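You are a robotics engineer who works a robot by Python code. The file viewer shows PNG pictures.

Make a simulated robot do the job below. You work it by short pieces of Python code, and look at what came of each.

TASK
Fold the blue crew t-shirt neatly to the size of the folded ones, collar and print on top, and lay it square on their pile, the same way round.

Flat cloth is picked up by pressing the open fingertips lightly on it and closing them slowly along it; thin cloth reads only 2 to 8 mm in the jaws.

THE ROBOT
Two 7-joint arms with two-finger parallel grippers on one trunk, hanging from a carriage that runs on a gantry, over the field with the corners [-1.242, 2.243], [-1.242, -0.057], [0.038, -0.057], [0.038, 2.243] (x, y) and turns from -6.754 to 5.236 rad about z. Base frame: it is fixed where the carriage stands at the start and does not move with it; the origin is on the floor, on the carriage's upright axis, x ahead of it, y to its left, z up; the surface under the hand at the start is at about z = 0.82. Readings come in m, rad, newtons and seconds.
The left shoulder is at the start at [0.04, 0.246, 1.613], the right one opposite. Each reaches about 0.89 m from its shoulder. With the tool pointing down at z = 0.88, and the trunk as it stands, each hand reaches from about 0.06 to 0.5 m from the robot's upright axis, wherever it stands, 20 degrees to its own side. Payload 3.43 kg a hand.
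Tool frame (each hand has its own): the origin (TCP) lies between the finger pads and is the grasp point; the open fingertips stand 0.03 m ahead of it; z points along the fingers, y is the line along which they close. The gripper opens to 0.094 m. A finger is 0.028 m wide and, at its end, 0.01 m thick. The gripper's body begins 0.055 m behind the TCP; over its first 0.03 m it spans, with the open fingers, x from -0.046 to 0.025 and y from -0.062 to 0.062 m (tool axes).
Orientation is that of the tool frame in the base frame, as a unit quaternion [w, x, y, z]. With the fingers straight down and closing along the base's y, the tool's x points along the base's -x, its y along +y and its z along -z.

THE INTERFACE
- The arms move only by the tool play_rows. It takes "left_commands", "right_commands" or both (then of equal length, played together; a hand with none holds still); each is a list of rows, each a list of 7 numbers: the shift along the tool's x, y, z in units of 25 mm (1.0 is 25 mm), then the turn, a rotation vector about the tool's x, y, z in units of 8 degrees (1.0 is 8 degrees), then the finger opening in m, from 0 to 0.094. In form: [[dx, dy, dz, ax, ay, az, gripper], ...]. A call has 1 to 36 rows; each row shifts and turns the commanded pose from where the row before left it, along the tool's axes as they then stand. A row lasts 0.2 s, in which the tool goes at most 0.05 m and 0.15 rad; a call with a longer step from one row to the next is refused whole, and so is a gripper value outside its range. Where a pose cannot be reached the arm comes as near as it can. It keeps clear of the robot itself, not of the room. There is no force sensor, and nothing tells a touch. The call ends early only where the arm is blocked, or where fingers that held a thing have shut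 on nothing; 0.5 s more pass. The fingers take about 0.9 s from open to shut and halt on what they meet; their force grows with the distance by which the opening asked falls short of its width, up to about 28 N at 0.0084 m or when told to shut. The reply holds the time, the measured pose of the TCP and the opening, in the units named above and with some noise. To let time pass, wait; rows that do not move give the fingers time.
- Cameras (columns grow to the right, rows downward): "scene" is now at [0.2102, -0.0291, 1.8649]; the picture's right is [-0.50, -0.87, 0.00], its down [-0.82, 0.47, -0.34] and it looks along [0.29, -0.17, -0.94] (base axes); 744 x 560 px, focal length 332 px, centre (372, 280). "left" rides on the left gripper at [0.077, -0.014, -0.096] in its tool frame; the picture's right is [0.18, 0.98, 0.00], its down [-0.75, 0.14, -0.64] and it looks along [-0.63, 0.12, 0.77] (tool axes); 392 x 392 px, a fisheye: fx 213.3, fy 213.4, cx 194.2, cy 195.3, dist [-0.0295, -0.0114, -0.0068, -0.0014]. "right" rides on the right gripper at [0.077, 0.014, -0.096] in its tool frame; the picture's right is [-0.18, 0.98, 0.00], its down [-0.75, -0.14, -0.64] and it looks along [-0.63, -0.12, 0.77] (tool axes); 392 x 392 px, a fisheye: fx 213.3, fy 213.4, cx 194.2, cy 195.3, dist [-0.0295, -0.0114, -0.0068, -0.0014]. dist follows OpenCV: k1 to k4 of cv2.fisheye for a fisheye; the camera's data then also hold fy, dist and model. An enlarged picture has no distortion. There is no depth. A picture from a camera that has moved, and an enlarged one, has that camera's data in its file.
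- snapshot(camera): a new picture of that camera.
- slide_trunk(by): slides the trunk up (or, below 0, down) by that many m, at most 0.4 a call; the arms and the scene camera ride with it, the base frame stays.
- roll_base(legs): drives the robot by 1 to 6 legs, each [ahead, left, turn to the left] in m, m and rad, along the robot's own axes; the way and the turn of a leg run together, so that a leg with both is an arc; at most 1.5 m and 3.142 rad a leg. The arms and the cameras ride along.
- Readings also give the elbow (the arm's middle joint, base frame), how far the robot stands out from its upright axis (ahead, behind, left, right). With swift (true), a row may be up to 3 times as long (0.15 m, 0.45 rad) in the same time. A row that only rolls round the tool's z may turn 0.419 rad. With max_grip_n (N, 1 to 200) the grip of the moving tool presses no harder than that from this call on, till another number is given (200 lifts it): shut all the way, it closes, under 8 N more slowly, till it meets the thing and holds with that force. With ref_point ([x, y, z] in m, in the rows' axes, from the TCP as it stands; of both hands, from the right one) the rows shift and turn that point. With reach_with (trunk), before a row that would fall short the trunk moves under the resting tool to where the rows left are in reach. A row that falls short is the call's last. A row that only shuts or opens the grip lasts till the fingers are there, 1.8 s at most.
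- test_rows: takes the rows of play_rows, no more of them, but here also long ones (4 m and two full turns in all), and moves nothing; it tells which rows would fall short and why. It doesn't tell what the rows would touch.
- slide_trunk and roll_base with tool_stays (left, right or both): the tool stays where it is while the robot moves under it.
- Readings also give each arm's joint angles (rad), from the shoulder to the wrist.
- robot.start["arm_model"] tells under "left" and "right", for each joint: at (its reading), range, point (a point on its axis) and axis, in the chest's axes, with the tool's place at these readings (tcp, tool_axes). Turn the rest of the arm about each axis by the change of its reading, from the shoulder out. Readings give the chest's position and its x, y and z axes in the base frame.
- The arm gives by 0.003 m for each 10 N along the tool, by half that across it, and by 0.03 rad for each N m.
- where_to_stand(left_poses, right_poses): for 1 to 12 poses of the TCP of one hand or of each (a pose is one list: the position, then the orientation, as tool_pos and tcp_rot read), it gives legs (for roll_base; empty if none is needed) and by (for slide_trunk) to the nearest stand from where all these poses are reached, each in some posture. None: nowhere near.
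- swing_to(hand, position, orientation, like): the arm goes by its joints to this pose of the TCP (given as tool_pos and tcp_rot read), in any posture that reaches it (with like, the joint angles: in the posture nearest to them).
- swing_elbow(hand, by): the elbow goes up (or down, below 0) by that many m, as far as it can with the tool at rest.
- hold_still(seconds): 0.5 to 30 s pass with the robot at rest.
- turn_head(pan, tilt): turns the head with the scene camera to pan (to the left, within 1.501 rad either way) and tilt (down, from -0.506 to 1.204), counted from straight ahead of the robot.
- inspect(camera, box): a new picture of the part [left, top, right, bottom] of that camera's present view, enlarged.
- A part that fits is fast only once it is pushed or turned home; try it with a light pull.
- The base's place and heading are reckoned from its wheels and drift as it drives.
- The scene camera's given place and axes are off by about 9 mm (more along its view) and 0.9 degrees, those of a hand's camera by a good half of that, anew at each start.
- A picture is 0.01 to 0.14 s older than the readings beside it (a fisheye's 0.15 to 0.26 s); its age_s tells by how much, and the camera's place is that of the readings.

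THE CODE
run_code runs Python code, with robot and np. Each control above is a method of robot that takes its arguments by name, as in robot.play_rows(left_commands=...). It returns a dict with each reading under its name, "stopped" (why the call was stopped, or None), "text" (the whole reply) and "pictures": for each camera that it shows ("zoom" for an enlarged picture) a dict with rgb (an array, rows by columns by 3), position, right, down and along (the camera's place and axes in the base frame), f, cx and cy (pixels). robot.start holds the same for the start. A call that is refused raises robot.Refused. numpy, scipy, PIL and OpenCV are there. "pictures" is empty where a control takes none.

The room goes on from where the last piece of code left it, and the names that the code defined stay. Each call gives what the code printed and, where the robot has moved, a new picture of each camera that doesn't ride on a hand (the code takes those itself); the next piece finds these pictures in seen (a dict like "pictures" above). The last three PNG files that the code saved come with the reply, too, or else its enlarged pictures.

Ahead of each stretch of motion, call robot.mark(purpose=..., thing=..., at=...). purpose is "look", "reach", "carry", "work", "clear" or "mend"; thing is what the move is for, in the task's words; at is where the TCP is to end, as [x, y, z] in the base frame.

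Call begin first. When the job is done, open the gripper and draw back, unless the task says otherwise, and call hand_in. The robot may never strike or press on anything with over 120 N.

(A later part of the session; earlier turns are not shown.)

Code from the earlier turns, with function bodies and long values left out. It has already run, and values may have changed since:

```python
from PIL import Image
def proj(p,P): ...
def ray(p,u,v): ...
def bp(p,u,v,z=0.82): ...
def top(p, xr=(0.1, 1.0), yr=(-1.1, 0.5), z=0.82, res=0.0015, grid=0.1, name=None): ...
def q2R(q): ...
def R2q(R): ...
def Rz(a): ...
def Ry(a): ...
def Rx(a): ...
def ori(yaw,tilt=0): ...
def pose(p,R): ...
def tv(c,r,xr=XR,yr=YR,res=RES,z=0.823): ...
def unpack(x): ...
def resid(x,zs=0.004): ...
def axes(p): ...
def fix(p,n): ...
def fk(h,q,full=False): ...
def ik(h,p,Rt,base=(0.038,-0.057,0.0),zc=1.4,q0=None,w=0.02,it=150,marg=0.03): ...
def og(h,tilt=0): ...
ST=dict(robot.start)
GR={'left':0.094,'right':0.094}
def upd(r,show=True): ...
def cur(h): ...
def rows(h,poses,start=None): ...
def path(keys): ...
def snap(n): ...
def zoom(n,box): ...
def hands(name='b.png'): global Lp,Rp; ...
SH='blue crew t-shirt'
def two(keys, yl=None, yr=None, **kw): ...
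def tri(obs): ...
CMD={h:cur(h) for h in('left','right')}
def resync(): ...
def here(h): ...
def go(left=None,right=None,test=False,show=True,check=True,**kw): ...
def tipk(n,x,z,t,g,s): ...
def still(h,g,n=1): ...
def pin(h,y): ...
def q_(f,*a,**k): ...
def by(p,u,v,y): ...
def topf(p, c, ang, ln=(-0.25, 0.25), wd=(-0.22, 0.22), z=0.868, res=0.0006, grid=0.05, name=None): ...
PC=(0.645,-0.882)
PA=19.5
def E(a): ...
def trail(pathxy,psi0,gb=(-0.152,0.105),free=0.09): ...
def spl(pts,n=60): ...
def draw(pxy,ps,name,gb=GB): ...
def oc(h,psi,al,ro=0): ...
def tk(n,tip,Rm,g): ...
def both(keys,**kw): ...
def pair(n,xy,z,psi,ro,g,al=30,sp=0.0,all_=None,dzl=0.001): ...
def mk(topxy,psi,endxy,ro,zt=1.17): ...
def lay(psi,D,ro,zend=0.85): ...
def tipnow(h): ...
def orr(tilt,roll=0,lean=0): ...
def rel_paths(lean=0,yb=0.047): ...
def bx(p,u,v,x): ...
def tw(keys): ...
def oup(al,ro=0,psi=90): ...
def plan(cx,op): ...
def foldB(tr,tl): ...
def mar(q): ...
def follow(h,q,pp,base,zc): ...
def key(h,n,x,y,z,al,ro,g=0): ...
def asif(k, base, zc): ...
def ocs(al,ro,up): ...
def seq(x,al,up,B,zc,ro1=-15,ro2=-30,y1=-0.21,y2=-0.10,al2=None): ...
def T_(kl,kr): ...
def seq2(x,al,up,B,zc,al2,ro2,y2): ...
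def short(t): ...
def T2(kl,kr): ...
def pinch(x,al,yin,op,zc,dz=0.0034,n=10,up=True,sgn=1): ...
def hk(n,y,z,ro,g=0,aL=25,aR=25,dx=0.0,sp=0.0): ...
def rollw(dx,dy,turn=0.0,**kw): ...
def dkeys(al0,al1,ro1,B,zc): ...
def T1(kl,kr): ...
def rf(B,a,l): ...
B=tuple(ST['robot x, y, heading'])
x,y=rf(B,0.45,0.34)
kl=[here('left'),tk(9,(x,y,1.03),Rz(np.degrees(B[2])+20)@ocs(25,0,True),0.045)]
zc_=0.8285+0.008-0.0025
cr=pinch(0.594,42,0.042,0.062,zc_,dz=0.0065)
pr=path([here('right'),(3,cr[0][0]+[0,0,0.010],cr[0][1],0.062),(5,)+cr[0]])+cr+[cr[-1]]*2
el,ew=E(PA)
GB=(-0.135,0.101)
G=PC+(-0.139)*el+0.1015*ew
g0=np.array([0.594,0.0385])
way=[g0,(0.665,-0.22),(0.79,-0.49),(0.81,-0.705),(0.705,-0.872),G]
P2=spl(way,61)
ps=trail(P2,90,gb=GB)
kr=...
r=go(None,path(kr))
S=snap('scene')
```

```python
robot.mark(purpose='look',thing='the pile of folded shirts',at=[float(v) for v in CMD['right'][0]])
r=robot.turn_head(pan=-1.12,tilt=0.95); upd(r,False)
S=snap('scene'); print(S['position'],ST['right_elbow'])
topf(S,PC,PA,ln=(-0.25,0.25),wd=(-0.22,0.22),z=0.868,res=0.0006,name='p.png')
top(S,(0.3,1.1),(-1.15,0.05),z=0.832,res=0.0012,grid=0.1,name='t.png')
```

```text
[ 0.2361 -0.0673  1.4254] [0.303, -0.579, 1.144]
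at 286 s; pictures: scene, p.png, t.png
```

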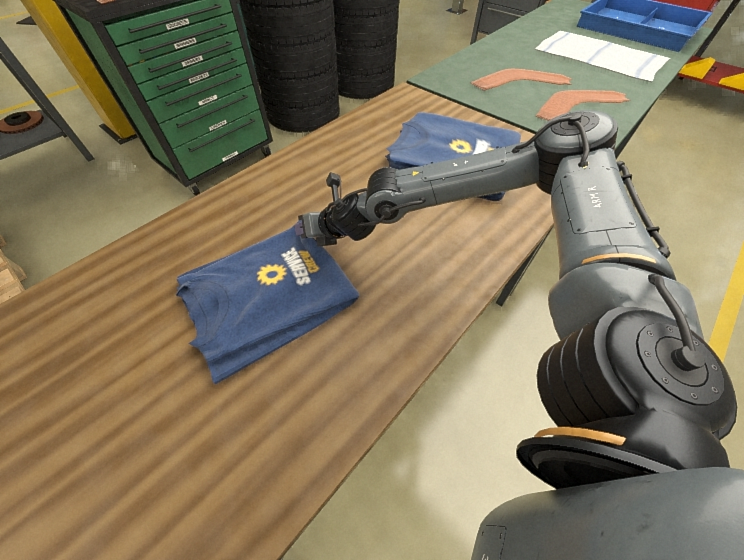

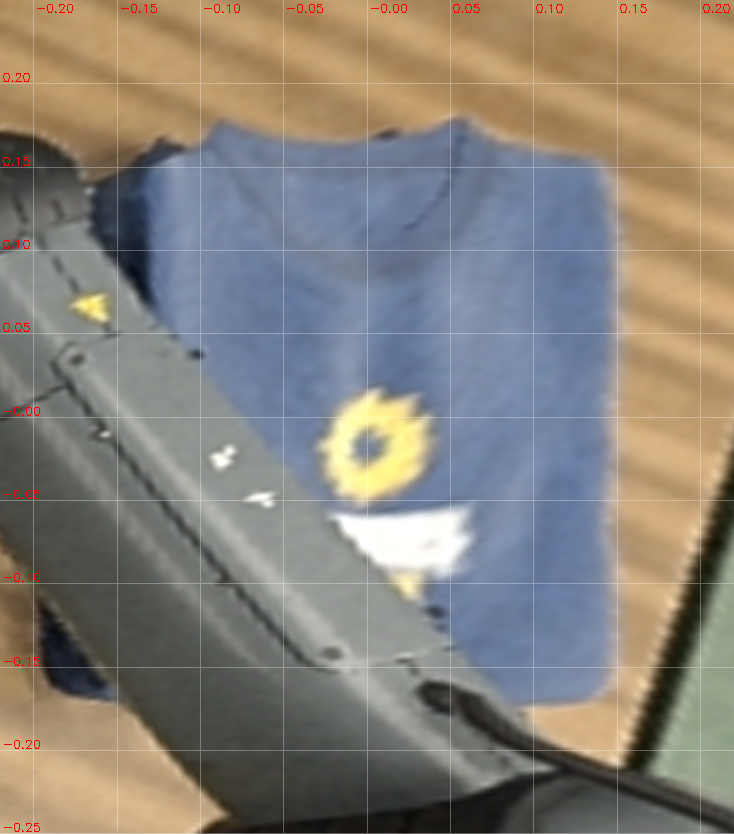

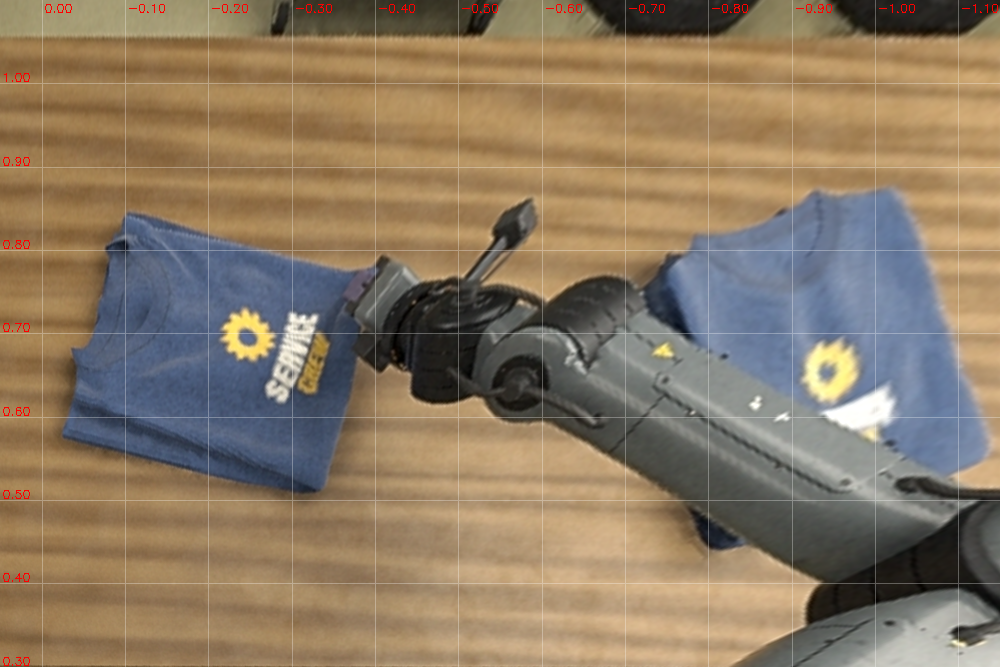

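```python
robot.mark(purpose='carry',thing=SH+': draw the folded shirt onto the pile',at=[0.55,-1.0,0.905])
def lowest(Rm): 
    c=[Rm@np.array([x,y,-0.085]) for x in(-0.046,0.025) for y in(-0.062,0.062)]; return min(c,key=lambda v:v[2])
ks=[(4,26,0.853,48,24),(8,30,0.868,49,23),(12,34,0.897,50,22),(16,38,0.918,51,20),(19,41,0.925,52,20)]
kr=[here('right')]+[tk(n,(P2[i][0],P2[i][1],z),oup(a,ro,ps[i]+1),0) for n,i,z,a,ro in ks]
for k in kr[1:]:
    tip=k[1]+0.03*k[2][:,2]; lo=tip+lowest(k[2]); print(tip.round(3),lo.round(3),'l,w %.3f %.3f'%((lo[:2]-PC)@el,(lo[:2]-PC)@ew))
r=go(None,path(kr))
hands('b.png'); S=snap('scene'); top(S,(0.35,1.1),(-1.15,-0.2),z=0.835,res=0.001,grid=0.05,name='t.png')
Z=zoom('scene',[280,80,560,290]); Image.fromarray(Z['rgb']).save('z.png')
```

```text
[ 0.773 -0.446  0.853] [ 0.666 -0.488  0.849] l,w 0.151 -0.364
[ 0.8   -0.523  0.868] [ 0.692 -0.561  0.863] l,w 0.152 -0.287
[ 0.817 -0.603  0.897] [ 0.706 -0.634  0.892] l,w 0.140 -0.214
[ 0.815 -0.683  0.918] [ 0.701 -0.7    0.913] l,w 0.114 -0.153
[ 0.798 -0.739  0.925] [ 0.684 -0.741  0.919] l,w 0.083 -0.120
right_commands 19 max step 0.022 m 0.043 rad
t 290.3 stopped None
  left [0.3585, 0.3881, 0.9724] [-0.067, 0.928, 0.304, 0.207] 0.0449 [2.257, 1.117, -2.112, 2.302, -1.405, -0.166, -0.093]
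  right [0.7732, -0.7322, 0.9418] [-0.028, 0.828, -0.323, 0.458] 0.009 [1.763, 1.449, -2.014, 0.991, -0.429, -0.026, -0.927]
  base [0.0299, -0.0554, 0.279] chest [0.0316, -0.0559, 1.148]
   right off [-0.0016 -0.0006 -0.0006] deg 0.10
at 291 s; pictures: scene, b.png, t.png, z.png
```

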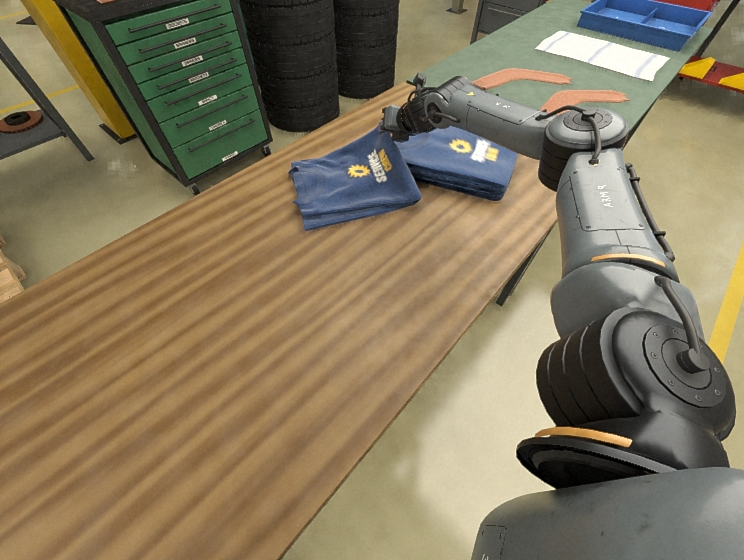

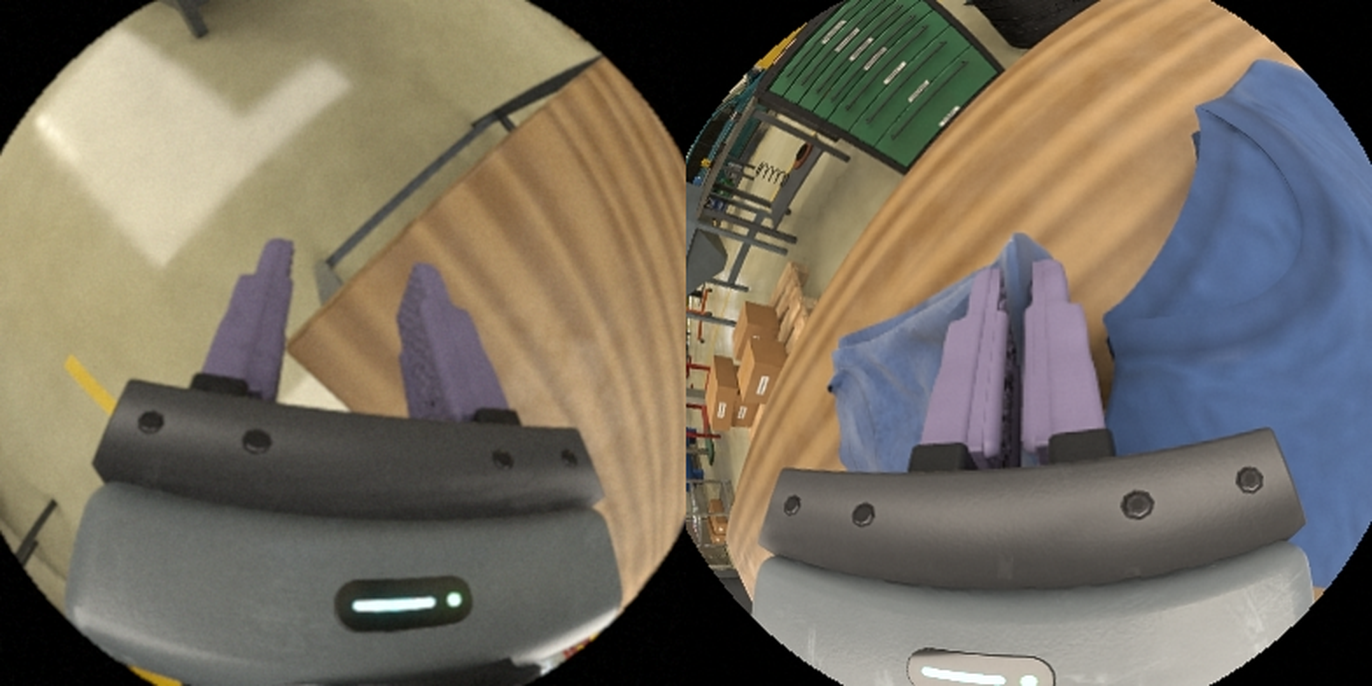

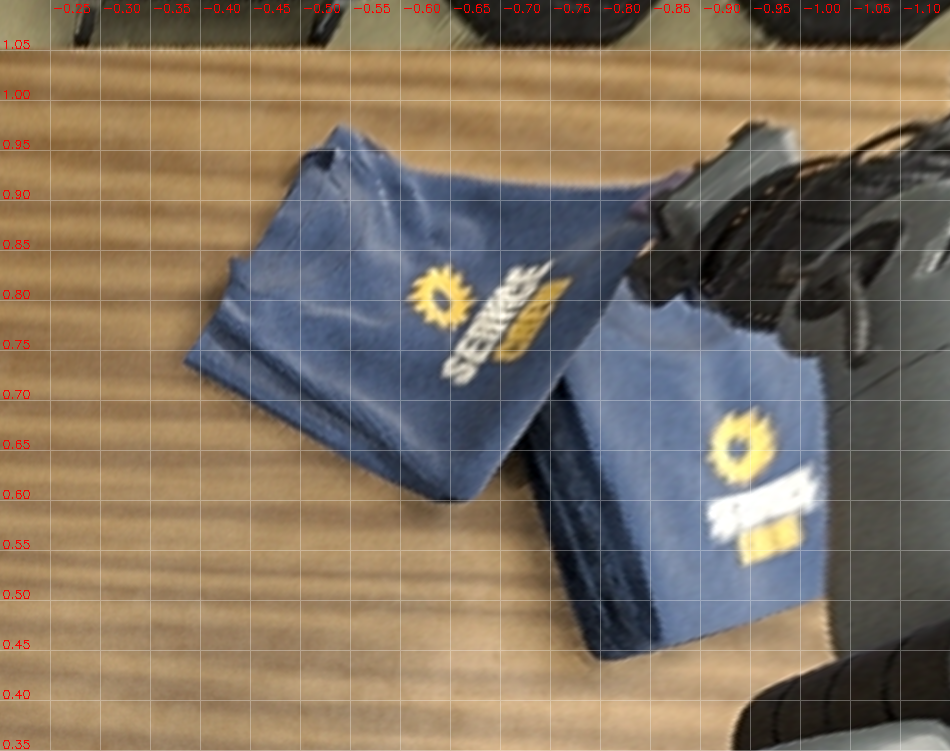

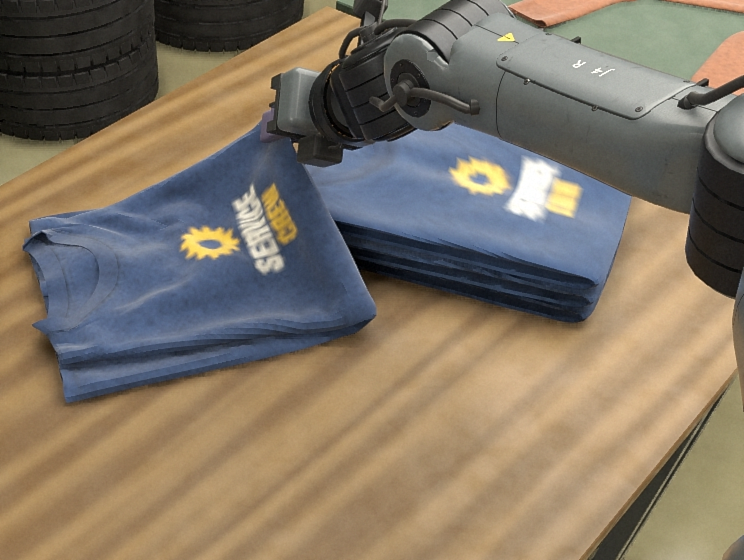

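```python
for fr in (0.09,0.15): print(fr,trail(P2[41:],61,gb=GB,free=fr)[::3].round(1))
ks=[(3,43,0.932,52,20),(6,45,0.936,53,20),(9,47,0.938,53,20)]
kr=[here('right')]+[tk(n,(P2[i][0],P2[i][1],z),oup(a,ro,ps[i]+3),0) for n,i,z,a,ro in ks]
r=go(None,path(kr))
hands('b.png'); S=snap('scene'); top(S,(0.35,1.1),(-1.15,-0.2),z=0.835,res=0.001,grid=0.05,name='t.png')
Z=zoom('scene',[280,80,560,290]); Image.fromarray(Z['rgb']).save('z.png')
```

```text
0.09 [61.  51.7 42.4 34.1 27.2 21.6 17.1]
0.15 [61.  52.1 43.1 34.9 28.1 22.4 17.9]
right_commands 9 max step 0.013 m 0.036 rad
t 293.0 stopped None
  left [0.3587, 0.3881, 0.9724] [-0.067, 0.928, 0.304, 0.207] 0.0449 [2.257, 1.117, -2.112, 2.302, -1.405, -0.166, -0.093]
  right [0.7099, -0.8279, 0.9545] [0.035, 0.774, -0.428, 0.465] 0.009 [1.772, 1.559, -1.943, 0.955, -0.494, -0.157, -0.908]
  base [0.0299, -0.0554, 0.279] chest [0.0317, -0.0559, 1.148]
   right off [-0.002  -0.0009 -0.0005] deg 0.31
at 293 s; pictures: scene, b.png, t.png, z.png
```

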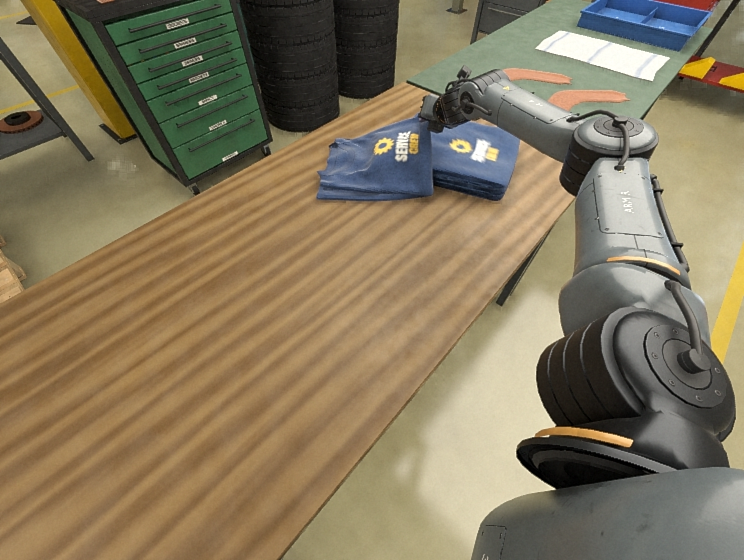

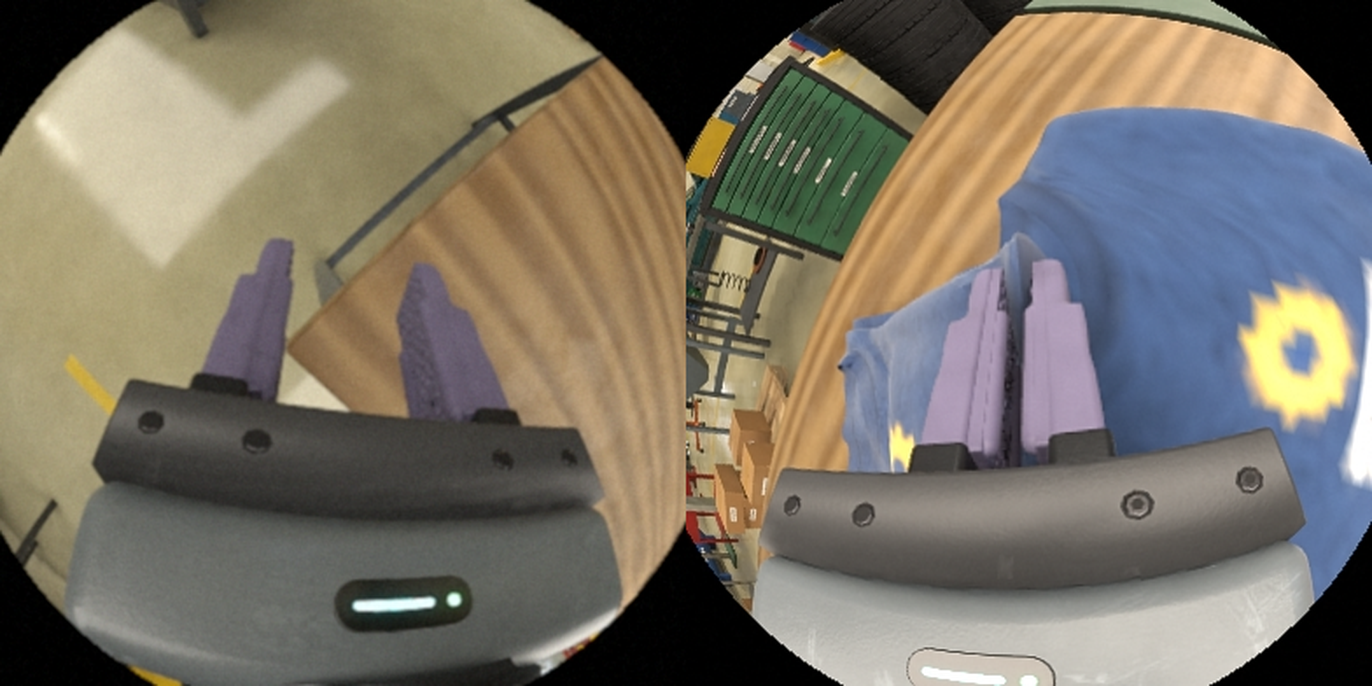

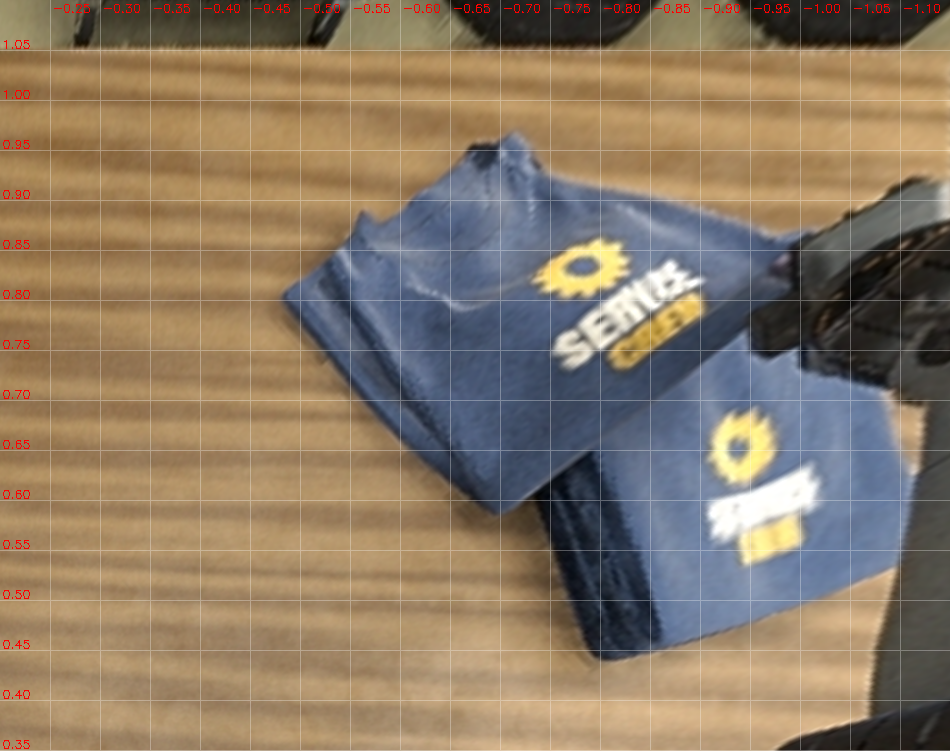

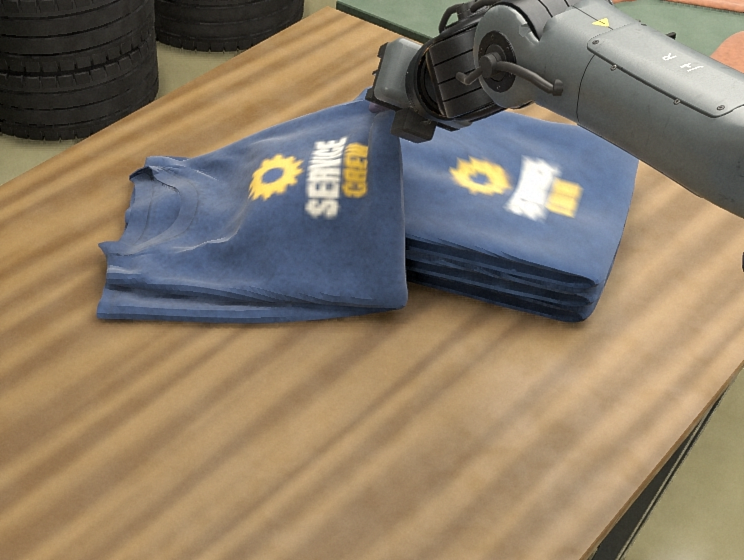

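```python
ks=[(3,49,0.938,54,20),(6,51,0.934,55,20),(9,53,0.928,56,20)]
kr=[here('right')]+[tk(n,(P2[i][0],P2[i][1],z),oup(a,ro,ps[i]+3),0) for n,i,z,a,ro in ks]
r=go(None,path(kr))
hands('b.png'); S=snap('scene'); topf(S,PC,PA,ln=(-0.25,0.40),wd=(-0.40,0.22),z=0.868,res=0.0008,name='p.png')
Z=zoom('scene',[320,80,560,260]); Image.fromarray(Z['rgb']).save('z.png')
```

```text
right_commands 9 max step 0.013 m 0.033 rad
t 295.5 stopped None
  left [0.3585, 0.3881, 0.9723] [-0.067, 0.928, 0.304, 0.206] 0.0449 [2.257, 1.117, -2.112, 2.302, -1.405, -0.166, -0.093]
  right [0.6303, -0.9106, 0.9422] [0.104, 0.704, -0.516, 0.477] 0.009 [1.702, 1.667, -1.927, 0.946, -0.433, -0.286, -0.819]
  base [0.0299, -0.0554, 0.279] chest [0.0315, -0.0559, 1.148]
   right off [-0.0022 -0.0003 -0.0016] deg 0.29
at 296 s; pictures: scene, b.png, p.png, z.png
```

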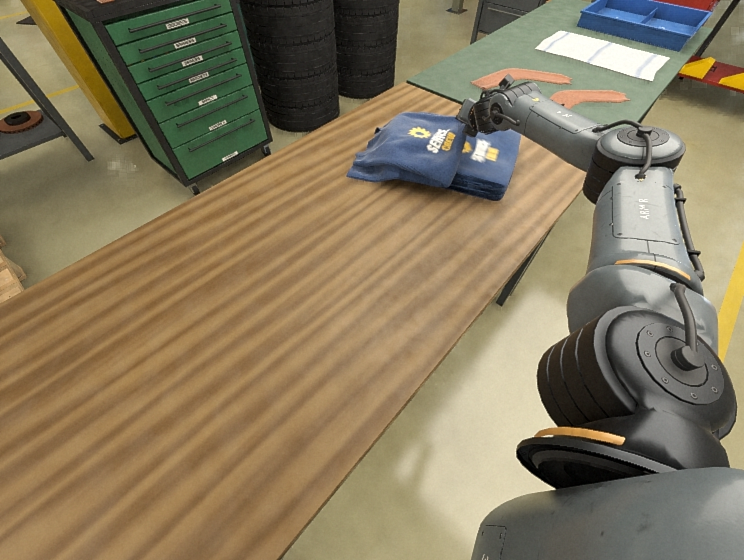

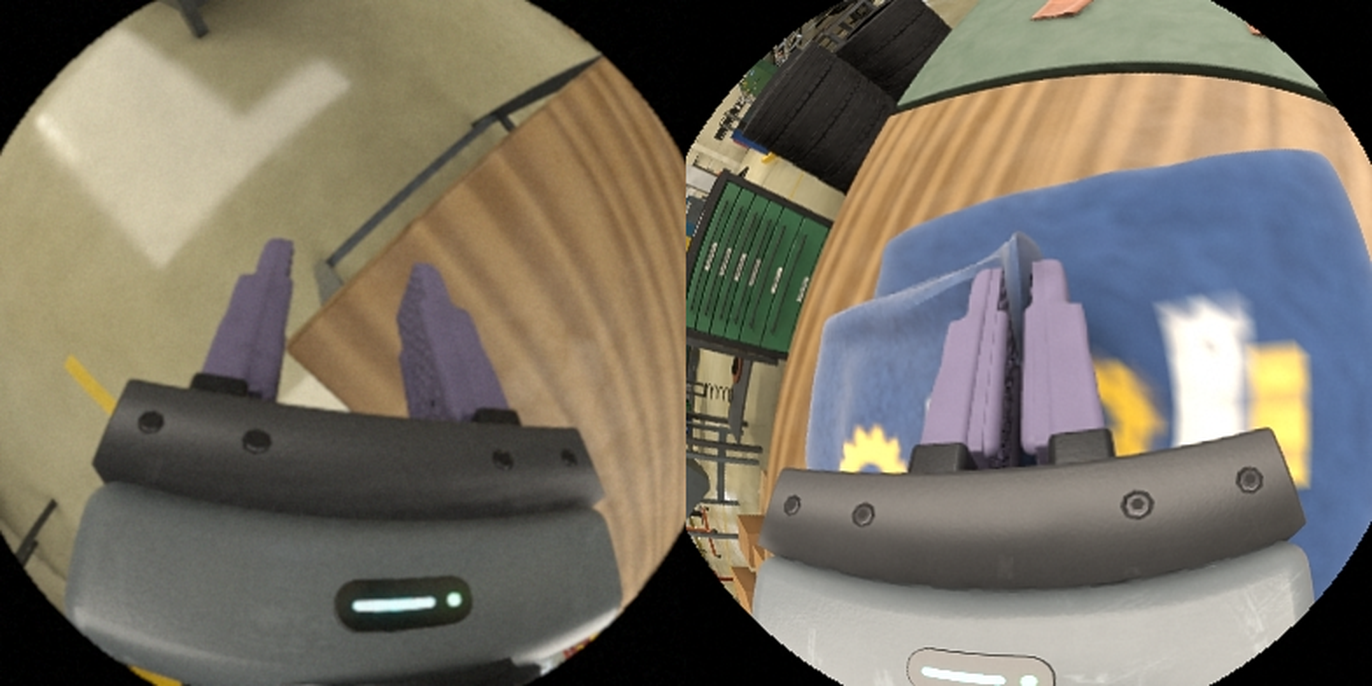

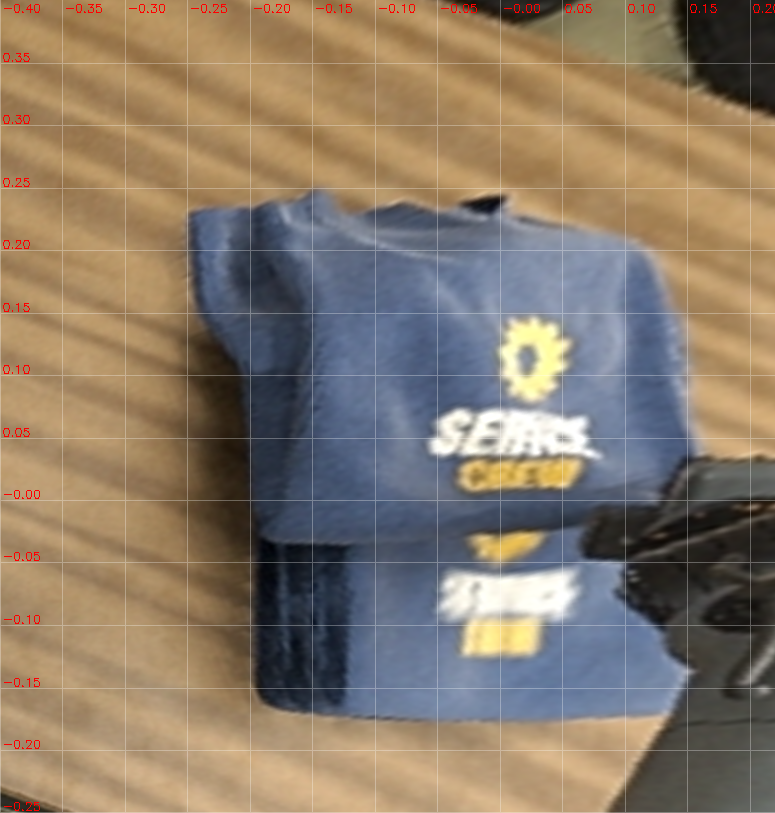

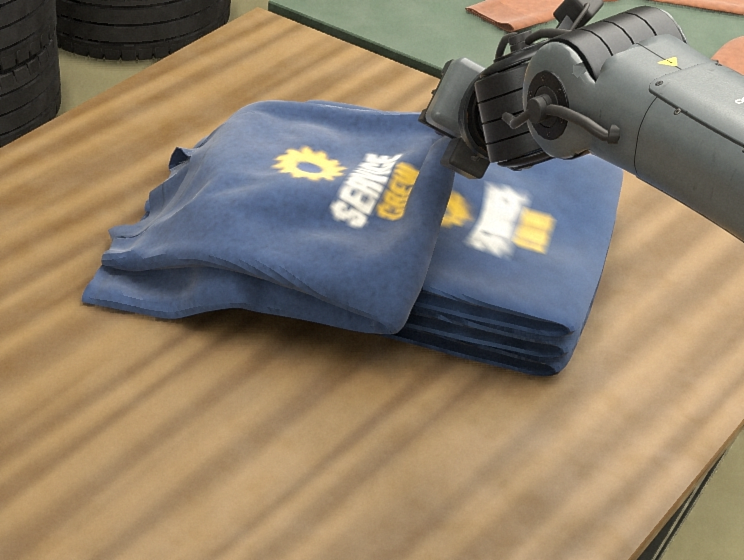

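```python
def pk(n,l,w,z,al,ro,psi,g=0):
    p=PC+l*el+w*ew; return tk(n,(p[0],p[1],z),oup(al,ro,psi),g)
kr=[here('right'),pk(4,-0.055,0.062,0.920,57,20,26),pk(8,-0.095,0.080,0.910,58,20,24)]
r=go(None,path(kr))
hands('b.png'); S=snap('scene'); topf(S,PC,PA,ln=(-0.25,0.30),wd=(-0.28,0.25),z=0.882,res=0.0007,name='p.png')
topf(Rp,PC,PA,ln=(-0.25,0.25),wd=(-0.05,0.22),z=0.866,res=0.0006,name='r.png')
Z=zoom('scene',[340,80,560,245]); Image.fromarray(Z['rgb']).save('z.png')
```

```text
right_commands 8 max step 0.012 m 0.013 rad
t 297.9 stopped None
  left [0.3585, 0.3882, 0.9723] [-0.067, 0.928, 0.304, 0.206] 0.0449 [2.257, 1.117, -2.112, 2.302, -1.405, -0.166, -0.093]
  right [0.5652, -0.9682, 0.9232] [0.133, 0.676, -0.539, 0.485] 0.009 [1.717, 1.731, -2.049, 0.874, -0.326, -0.236, -0.794]
  base [0.0299, -0.0554, 0.279] chest [0.0315, -0.0559, 1.1482]
   right off [-0.0016 -0.0001 -0.0017] deg 0.24
at 300 s; pictures: scene, p.png, r.png, z.png
```

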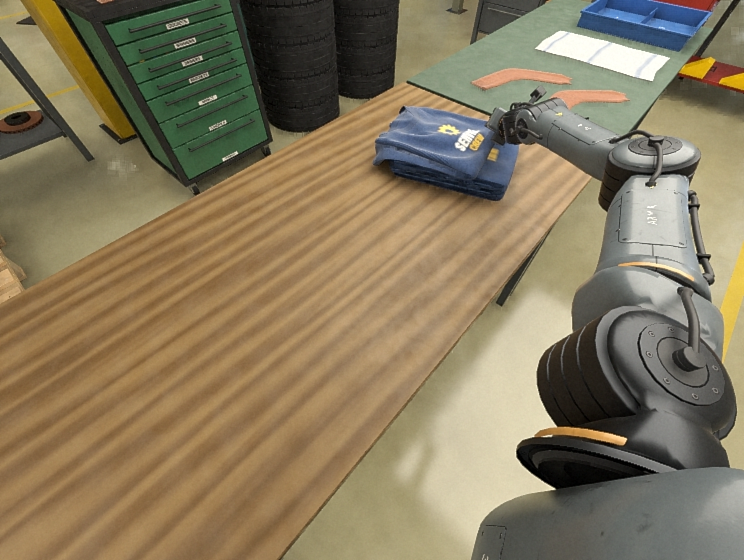

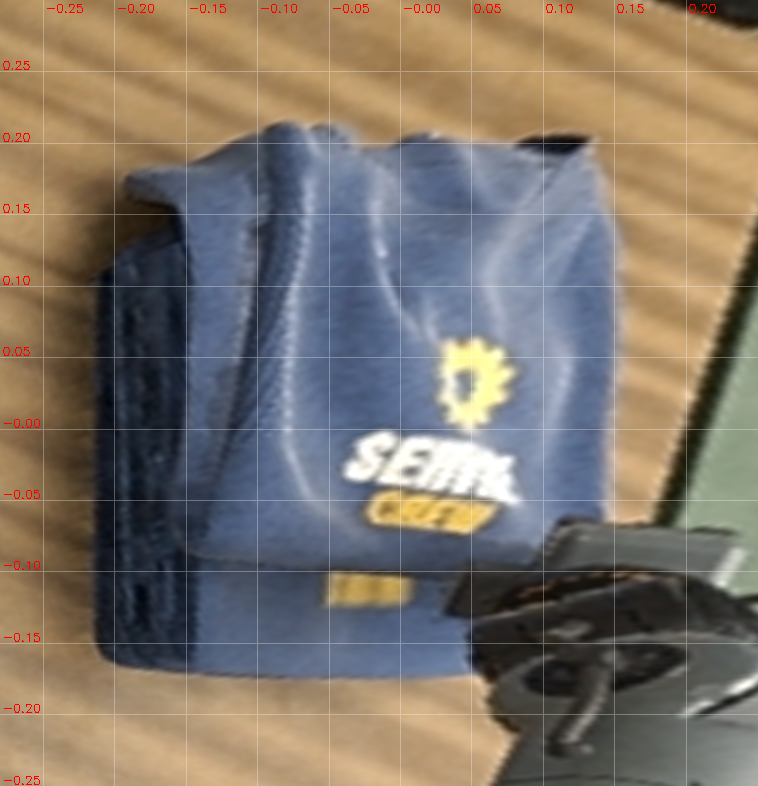

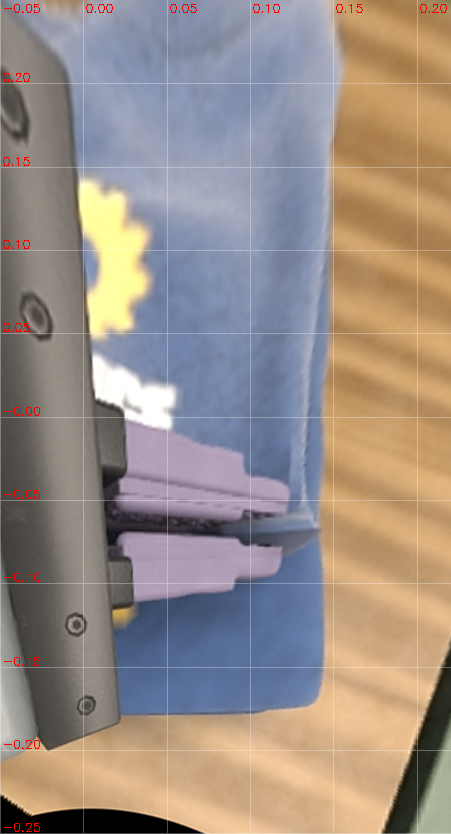

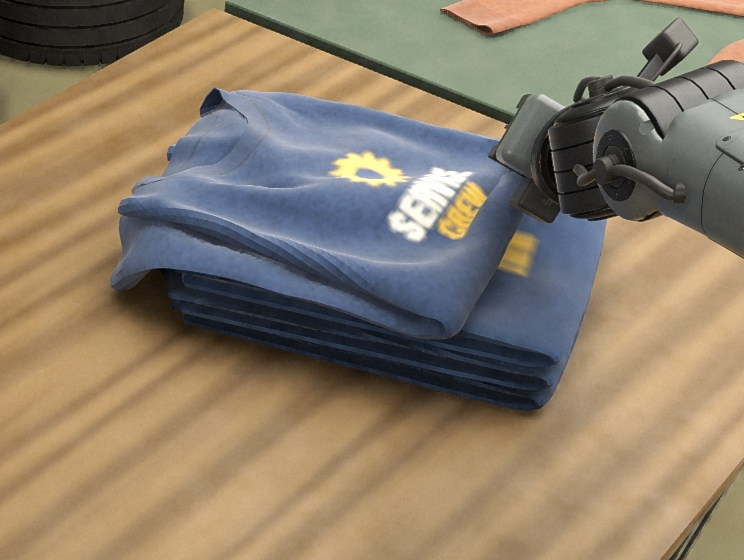

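```python
kr=[here('right'),pk(3,-0.118,0.089,0.902,57,22,25),pk(6,-0.137,0.097,0.894,56,25,24)]
print(q_(go,None,path(kr),test=True))
r=go(None,path(kr))
hands('b.png'); S=snap('scene'); topf(S,PC,PA,ln=(-0.25,0.30),wd=(-0.28,0.25),z=0.882,res=0.0007,name='p.png')
topf(Rp,PC,PA,ln=(-0.25,0.25),wd=(-0.05,0.22),z=0.866,res=0.0006,name='r.png')
Z=zoom('scene',[360,85,560,235]); Image.fromarray(Z['rgb']).save('z.png')
```

```text
every row is in reach
right_commands 6 max step 0.010 m 0.019 rad
t 305.3 stopped None
  left [0.36, 0.3876, 0.9725] [-0.066, 0.927, 0.305, 0.207] 0.0449 [2.257, 1.117, -2.112, 2.302, -1.405, -0.166, -0.093]
  right [0.5342, -0.9982, 0.9117] [0.083, 0.665, -0.553, 0.495] 0.0097 [1.721, 1.744, -2.176, 0.752, -0.213, -0.019, -0.672]
  base [0.03, -0.0554, 0.279] chest [0.0329, -0.0563, 1.1483]
   right off [0.0026 0.0011 0.0025] deg 1.10
at 307 s; pictures: scene, p.png, r.png, z.png
```

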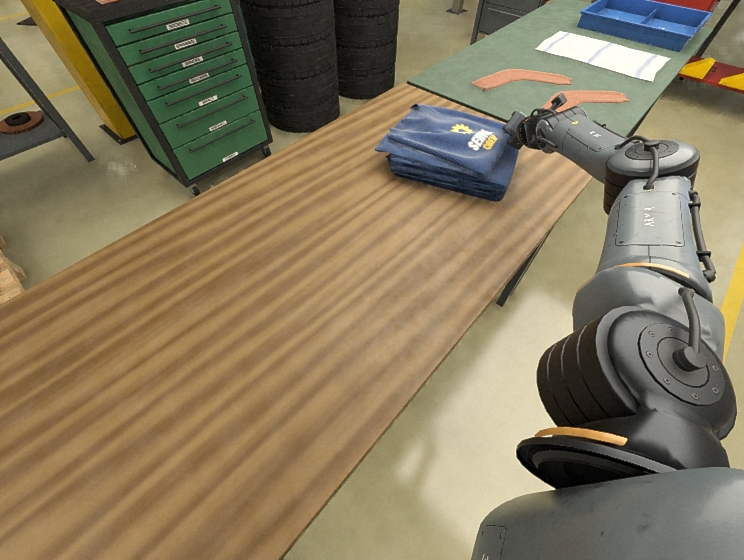

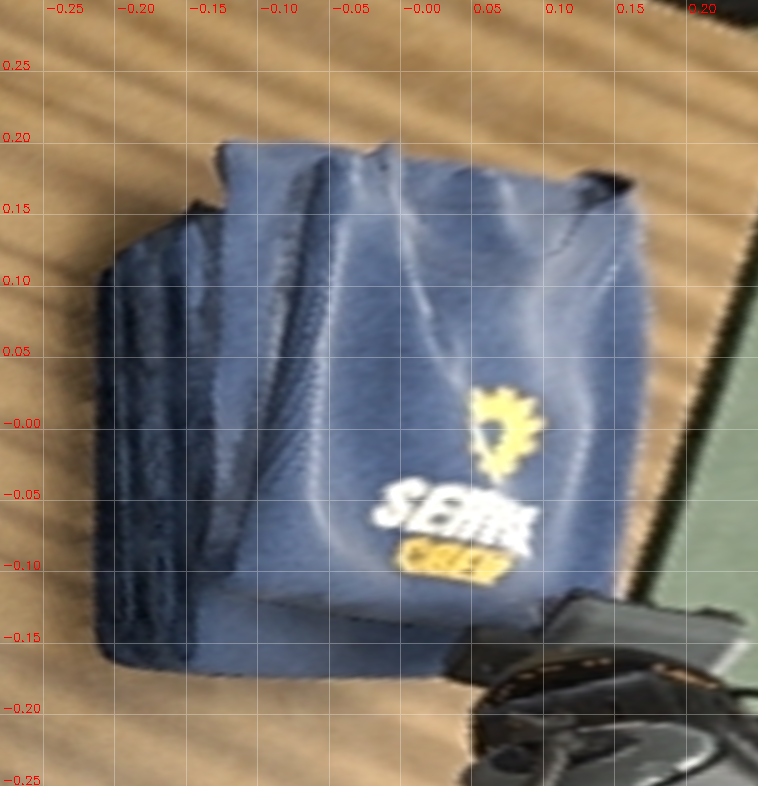

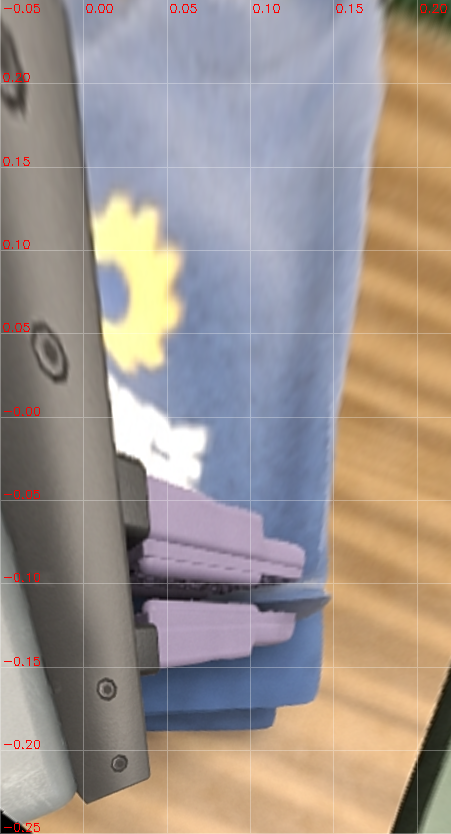

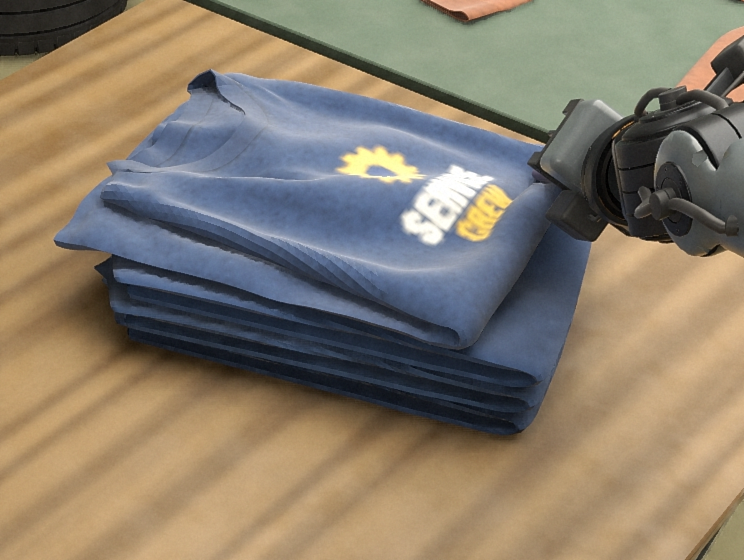

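```python
r=robot.snapshot(camera='scene'); print(r['text'][:900])
print(CMD['right'][0],tipnow('right'),GR)
p,Rm=cur('right'); tip=p+0.03*Rm[:,2]
for x in(-0.046,0.025):
    for y in(-0.062,0.062):
        for z in (-0.085,-0.115):
            c=tip+Rm@np.array([x,y,z]); print(x,y,z,'l %.3f w %.3f z %.3f'%((c[:2]-PC)@el,(c[:2]-PC)@ew,c[2]))
Z=zoom('scene',[470,100,560,168]); Image.fromarray(Z['rgb']).save('z.png')
hands('b.png')
```

```text
taken
[ 0.5316 -0.9993  0.9092] [ 0.5482 -1.0192  0.894 ] {'left': np.float64(0.045), 'right': np.float64(0.0)}
-0.046 -0.062 -0.085 l -0.091 w -0.004 z 0.932
-0.046 -0.062 -0.115 l -0.100 w -0.028 z 0.946
-0.046 0.062 -0.085 l -0.202 w 0.006 z 0.877
-0.046 0.062 -0.115 l -0.211 w -0.018 z 0.892
0.025 -0.062 -0.085 l -0.113 w 0.038 z 0.985
0.025 -0.062 -0.115 l -0.122 w 0.013 z 1.000
0.025 0.062 -0.085 l -0.224 w 0.048 z 0.931
0.025 0.062 -0.115 l -0.233 w 0.023 z 0.946
at 307 s; pictures: z.png, b.png
```

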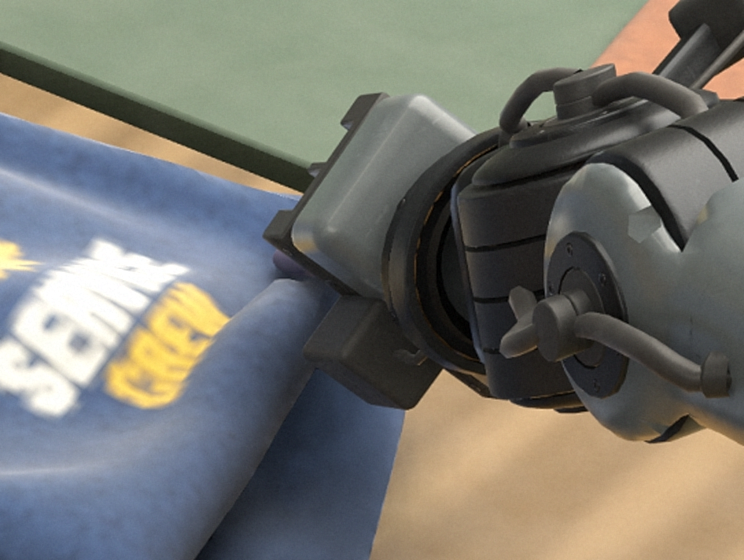

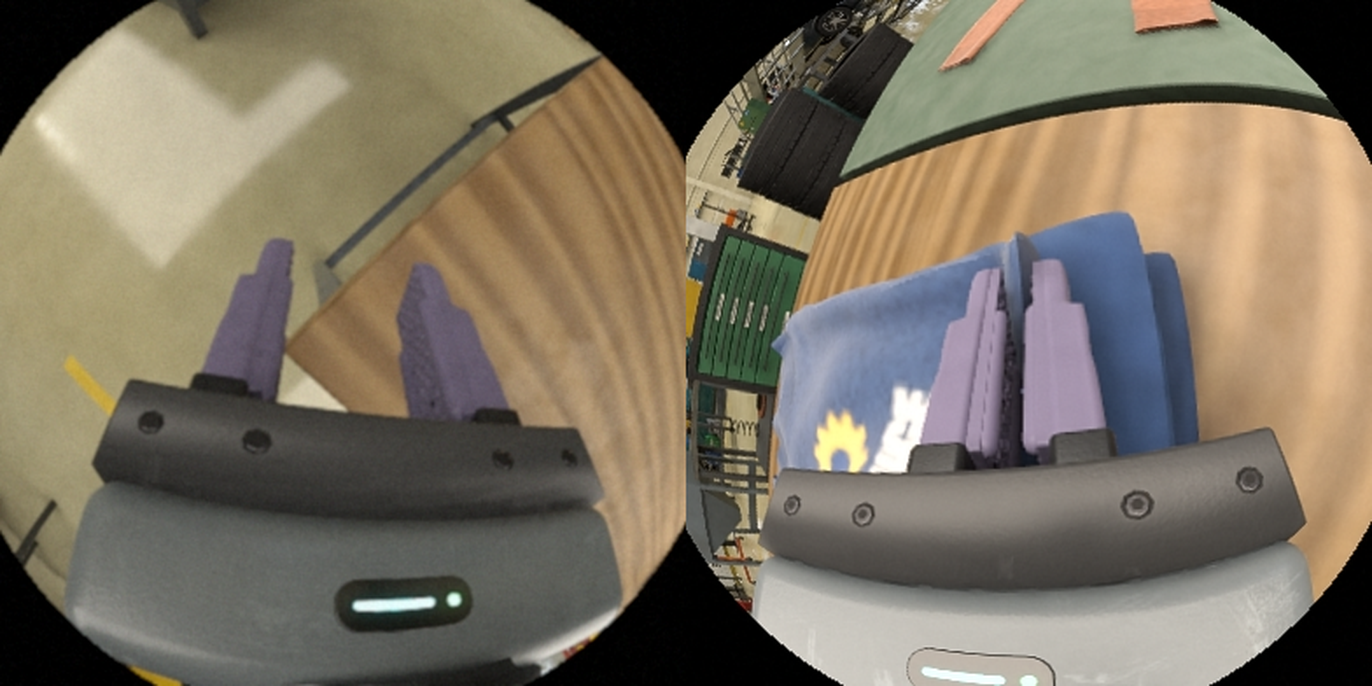

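```python
robot.mark(purpose='clear',thing=SH+': let go on the pile',at=[0.47,-0.93,0.97])
kr=[here('right'),pk(3,-0.139,0.097,0.903,56,25,24,0.026),pk(7,-0.185,0.092,0.908,56,24,23,0.03),pk(10,-0.205,0.06,0.935,54,18,21,0.04),pk(14,-0.185,-0.03,0.965,50,10,19.5,0.055)]
print(q_(go,None,path(kr),test=True))
r=go(None,path(kr))
hands('b.png'); S=snap('scene'); topf(S,PC,PA,ln=(-0.25,0.30),wd=(-0.28,0.25),z=0.89,res=0.0007,name='p.png')
topf(Rp,PC,PA,ln=(-0.25,0.25),wd=(-0.2,0.22),z=0.888,res=0.0006,name='r.png')
Z=zoom('scene',[360,85,560,235]); Image.fromarray(Z['rgb']).save('z.png')
```

```text
every row is in reach
right_commands 14 max step 0.031 m 0.039 rad
t 310.4 stopped None
  left [0.3587, 0.3878, 0.9724] [-0.067, 0.928, 0.304, 0.207] 0.0449 [2.258, 1.117, -2.11, 2.302, -1.407, -0.164, -0.093]
  right [0.4472, -0.8961, 0.9825] [0.177, 0.715, -0.553, 0.39] 0.0554 [1.489, 2.124, -1.513, 1.484, -0.838, -0.504, -0.796]
  base [0.0299, -0.0555, 0.279] chest [0.0316, -0.0562, 1.1477]
   right off [-0.0026 -0.0012 -0.0015] deg 0.30
at 310 s; pictures: scene, p.png, r.png, z.png
```

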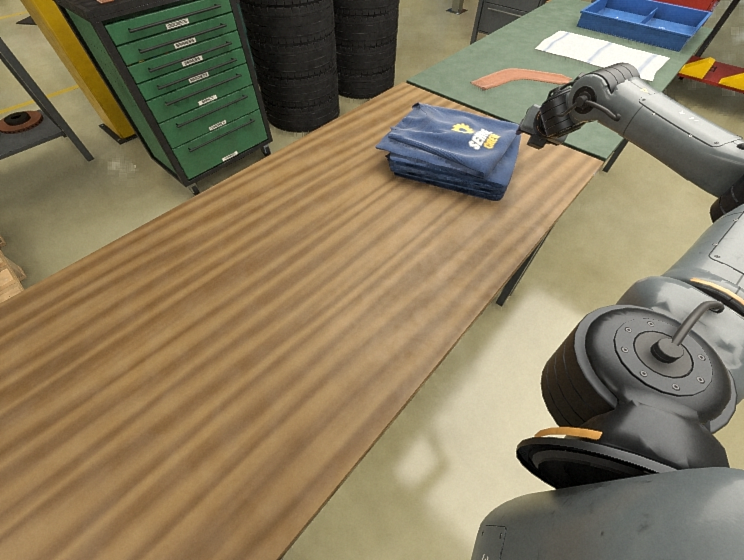

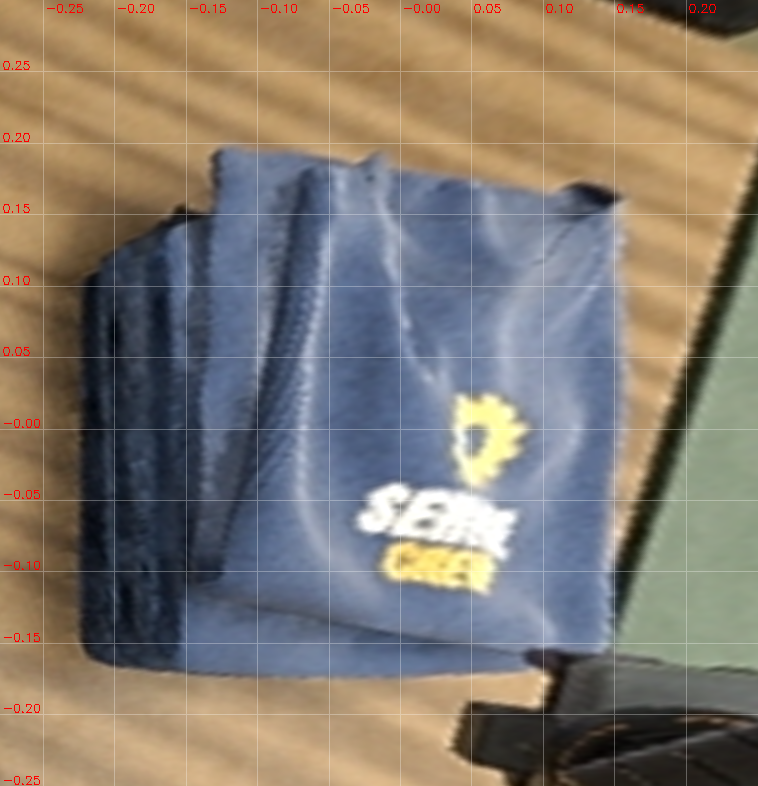

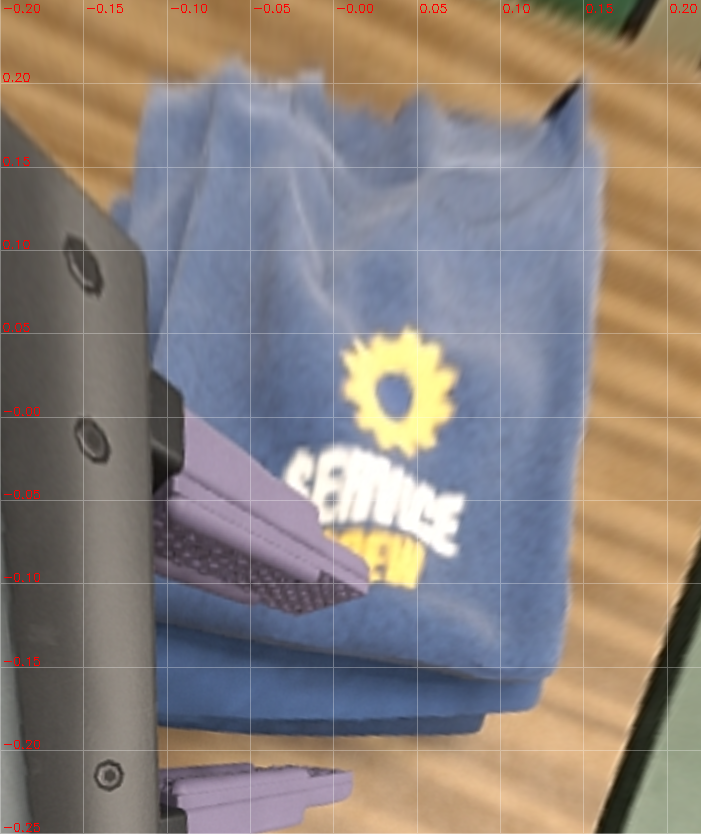

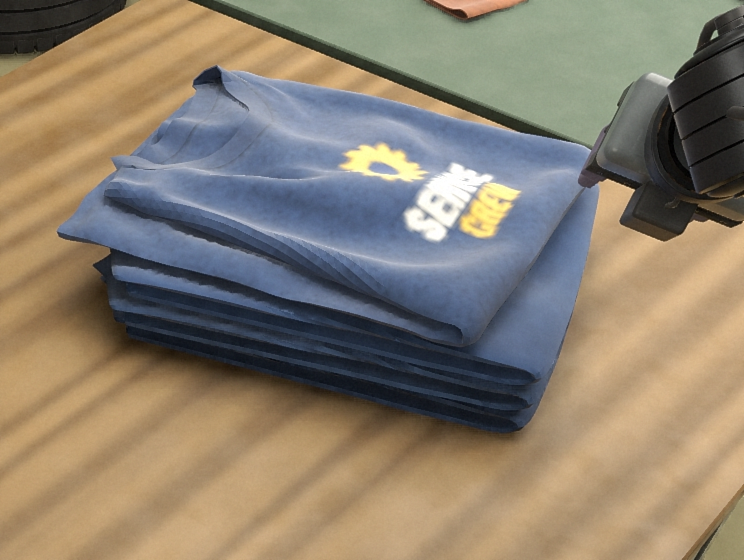

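```python
robot.mark(purpose='reach',thing=SH+': near left corner, to square it on the pile',at=[0.51,-0.83,0.915])
kr=[here('right'),pk(6,-0.108,-0.082,0.928,42,5,11,0.062)]
print(q_(go,None,path(kr),test=True))
r=go(None,path(kr))
hands('b.png'); S=snap('scene')
topf(Rp,PC,PA,ln=(-0.22,0.05),wd=(-0.18,0.12),z=0.886,res=0.0004,grid=0.02,name='r.png')
Z=zoom('scene',[360,85,560,235]); Image.fromarray(Z['rgb']).save('z.png'); print(ST['right_elbow'])
```

```text
every row is in reach
right_commands 6 max step 0.017 m 0.035 rad
t 312.4 stopped None
  left [0.3588, 0.388, 0.9724] [-0.067, 0.928, 0.304, 0.207] 0.0449 [2.257, 1.117, -2.11, 2.302, -1.405, -0.164, -0.093]
  right [0.5083, -0.8219, 0.9486] [0.194, 0.709, -0.606, 0.305] 0.0624 [1.461, 1.855, -1.459, 1.426, -1.213, -0.625, -0.419]
  base [0.0299, -0.0554, 0.279] chest [0.0318, -0.056, 1.1477]
   right off [-0.0018 -0.0005 -0.0016] deg 0.43
[0.168, -0.62, 1.158]
at 312 s; pictures: scene, b.png, r.png, z.png
```

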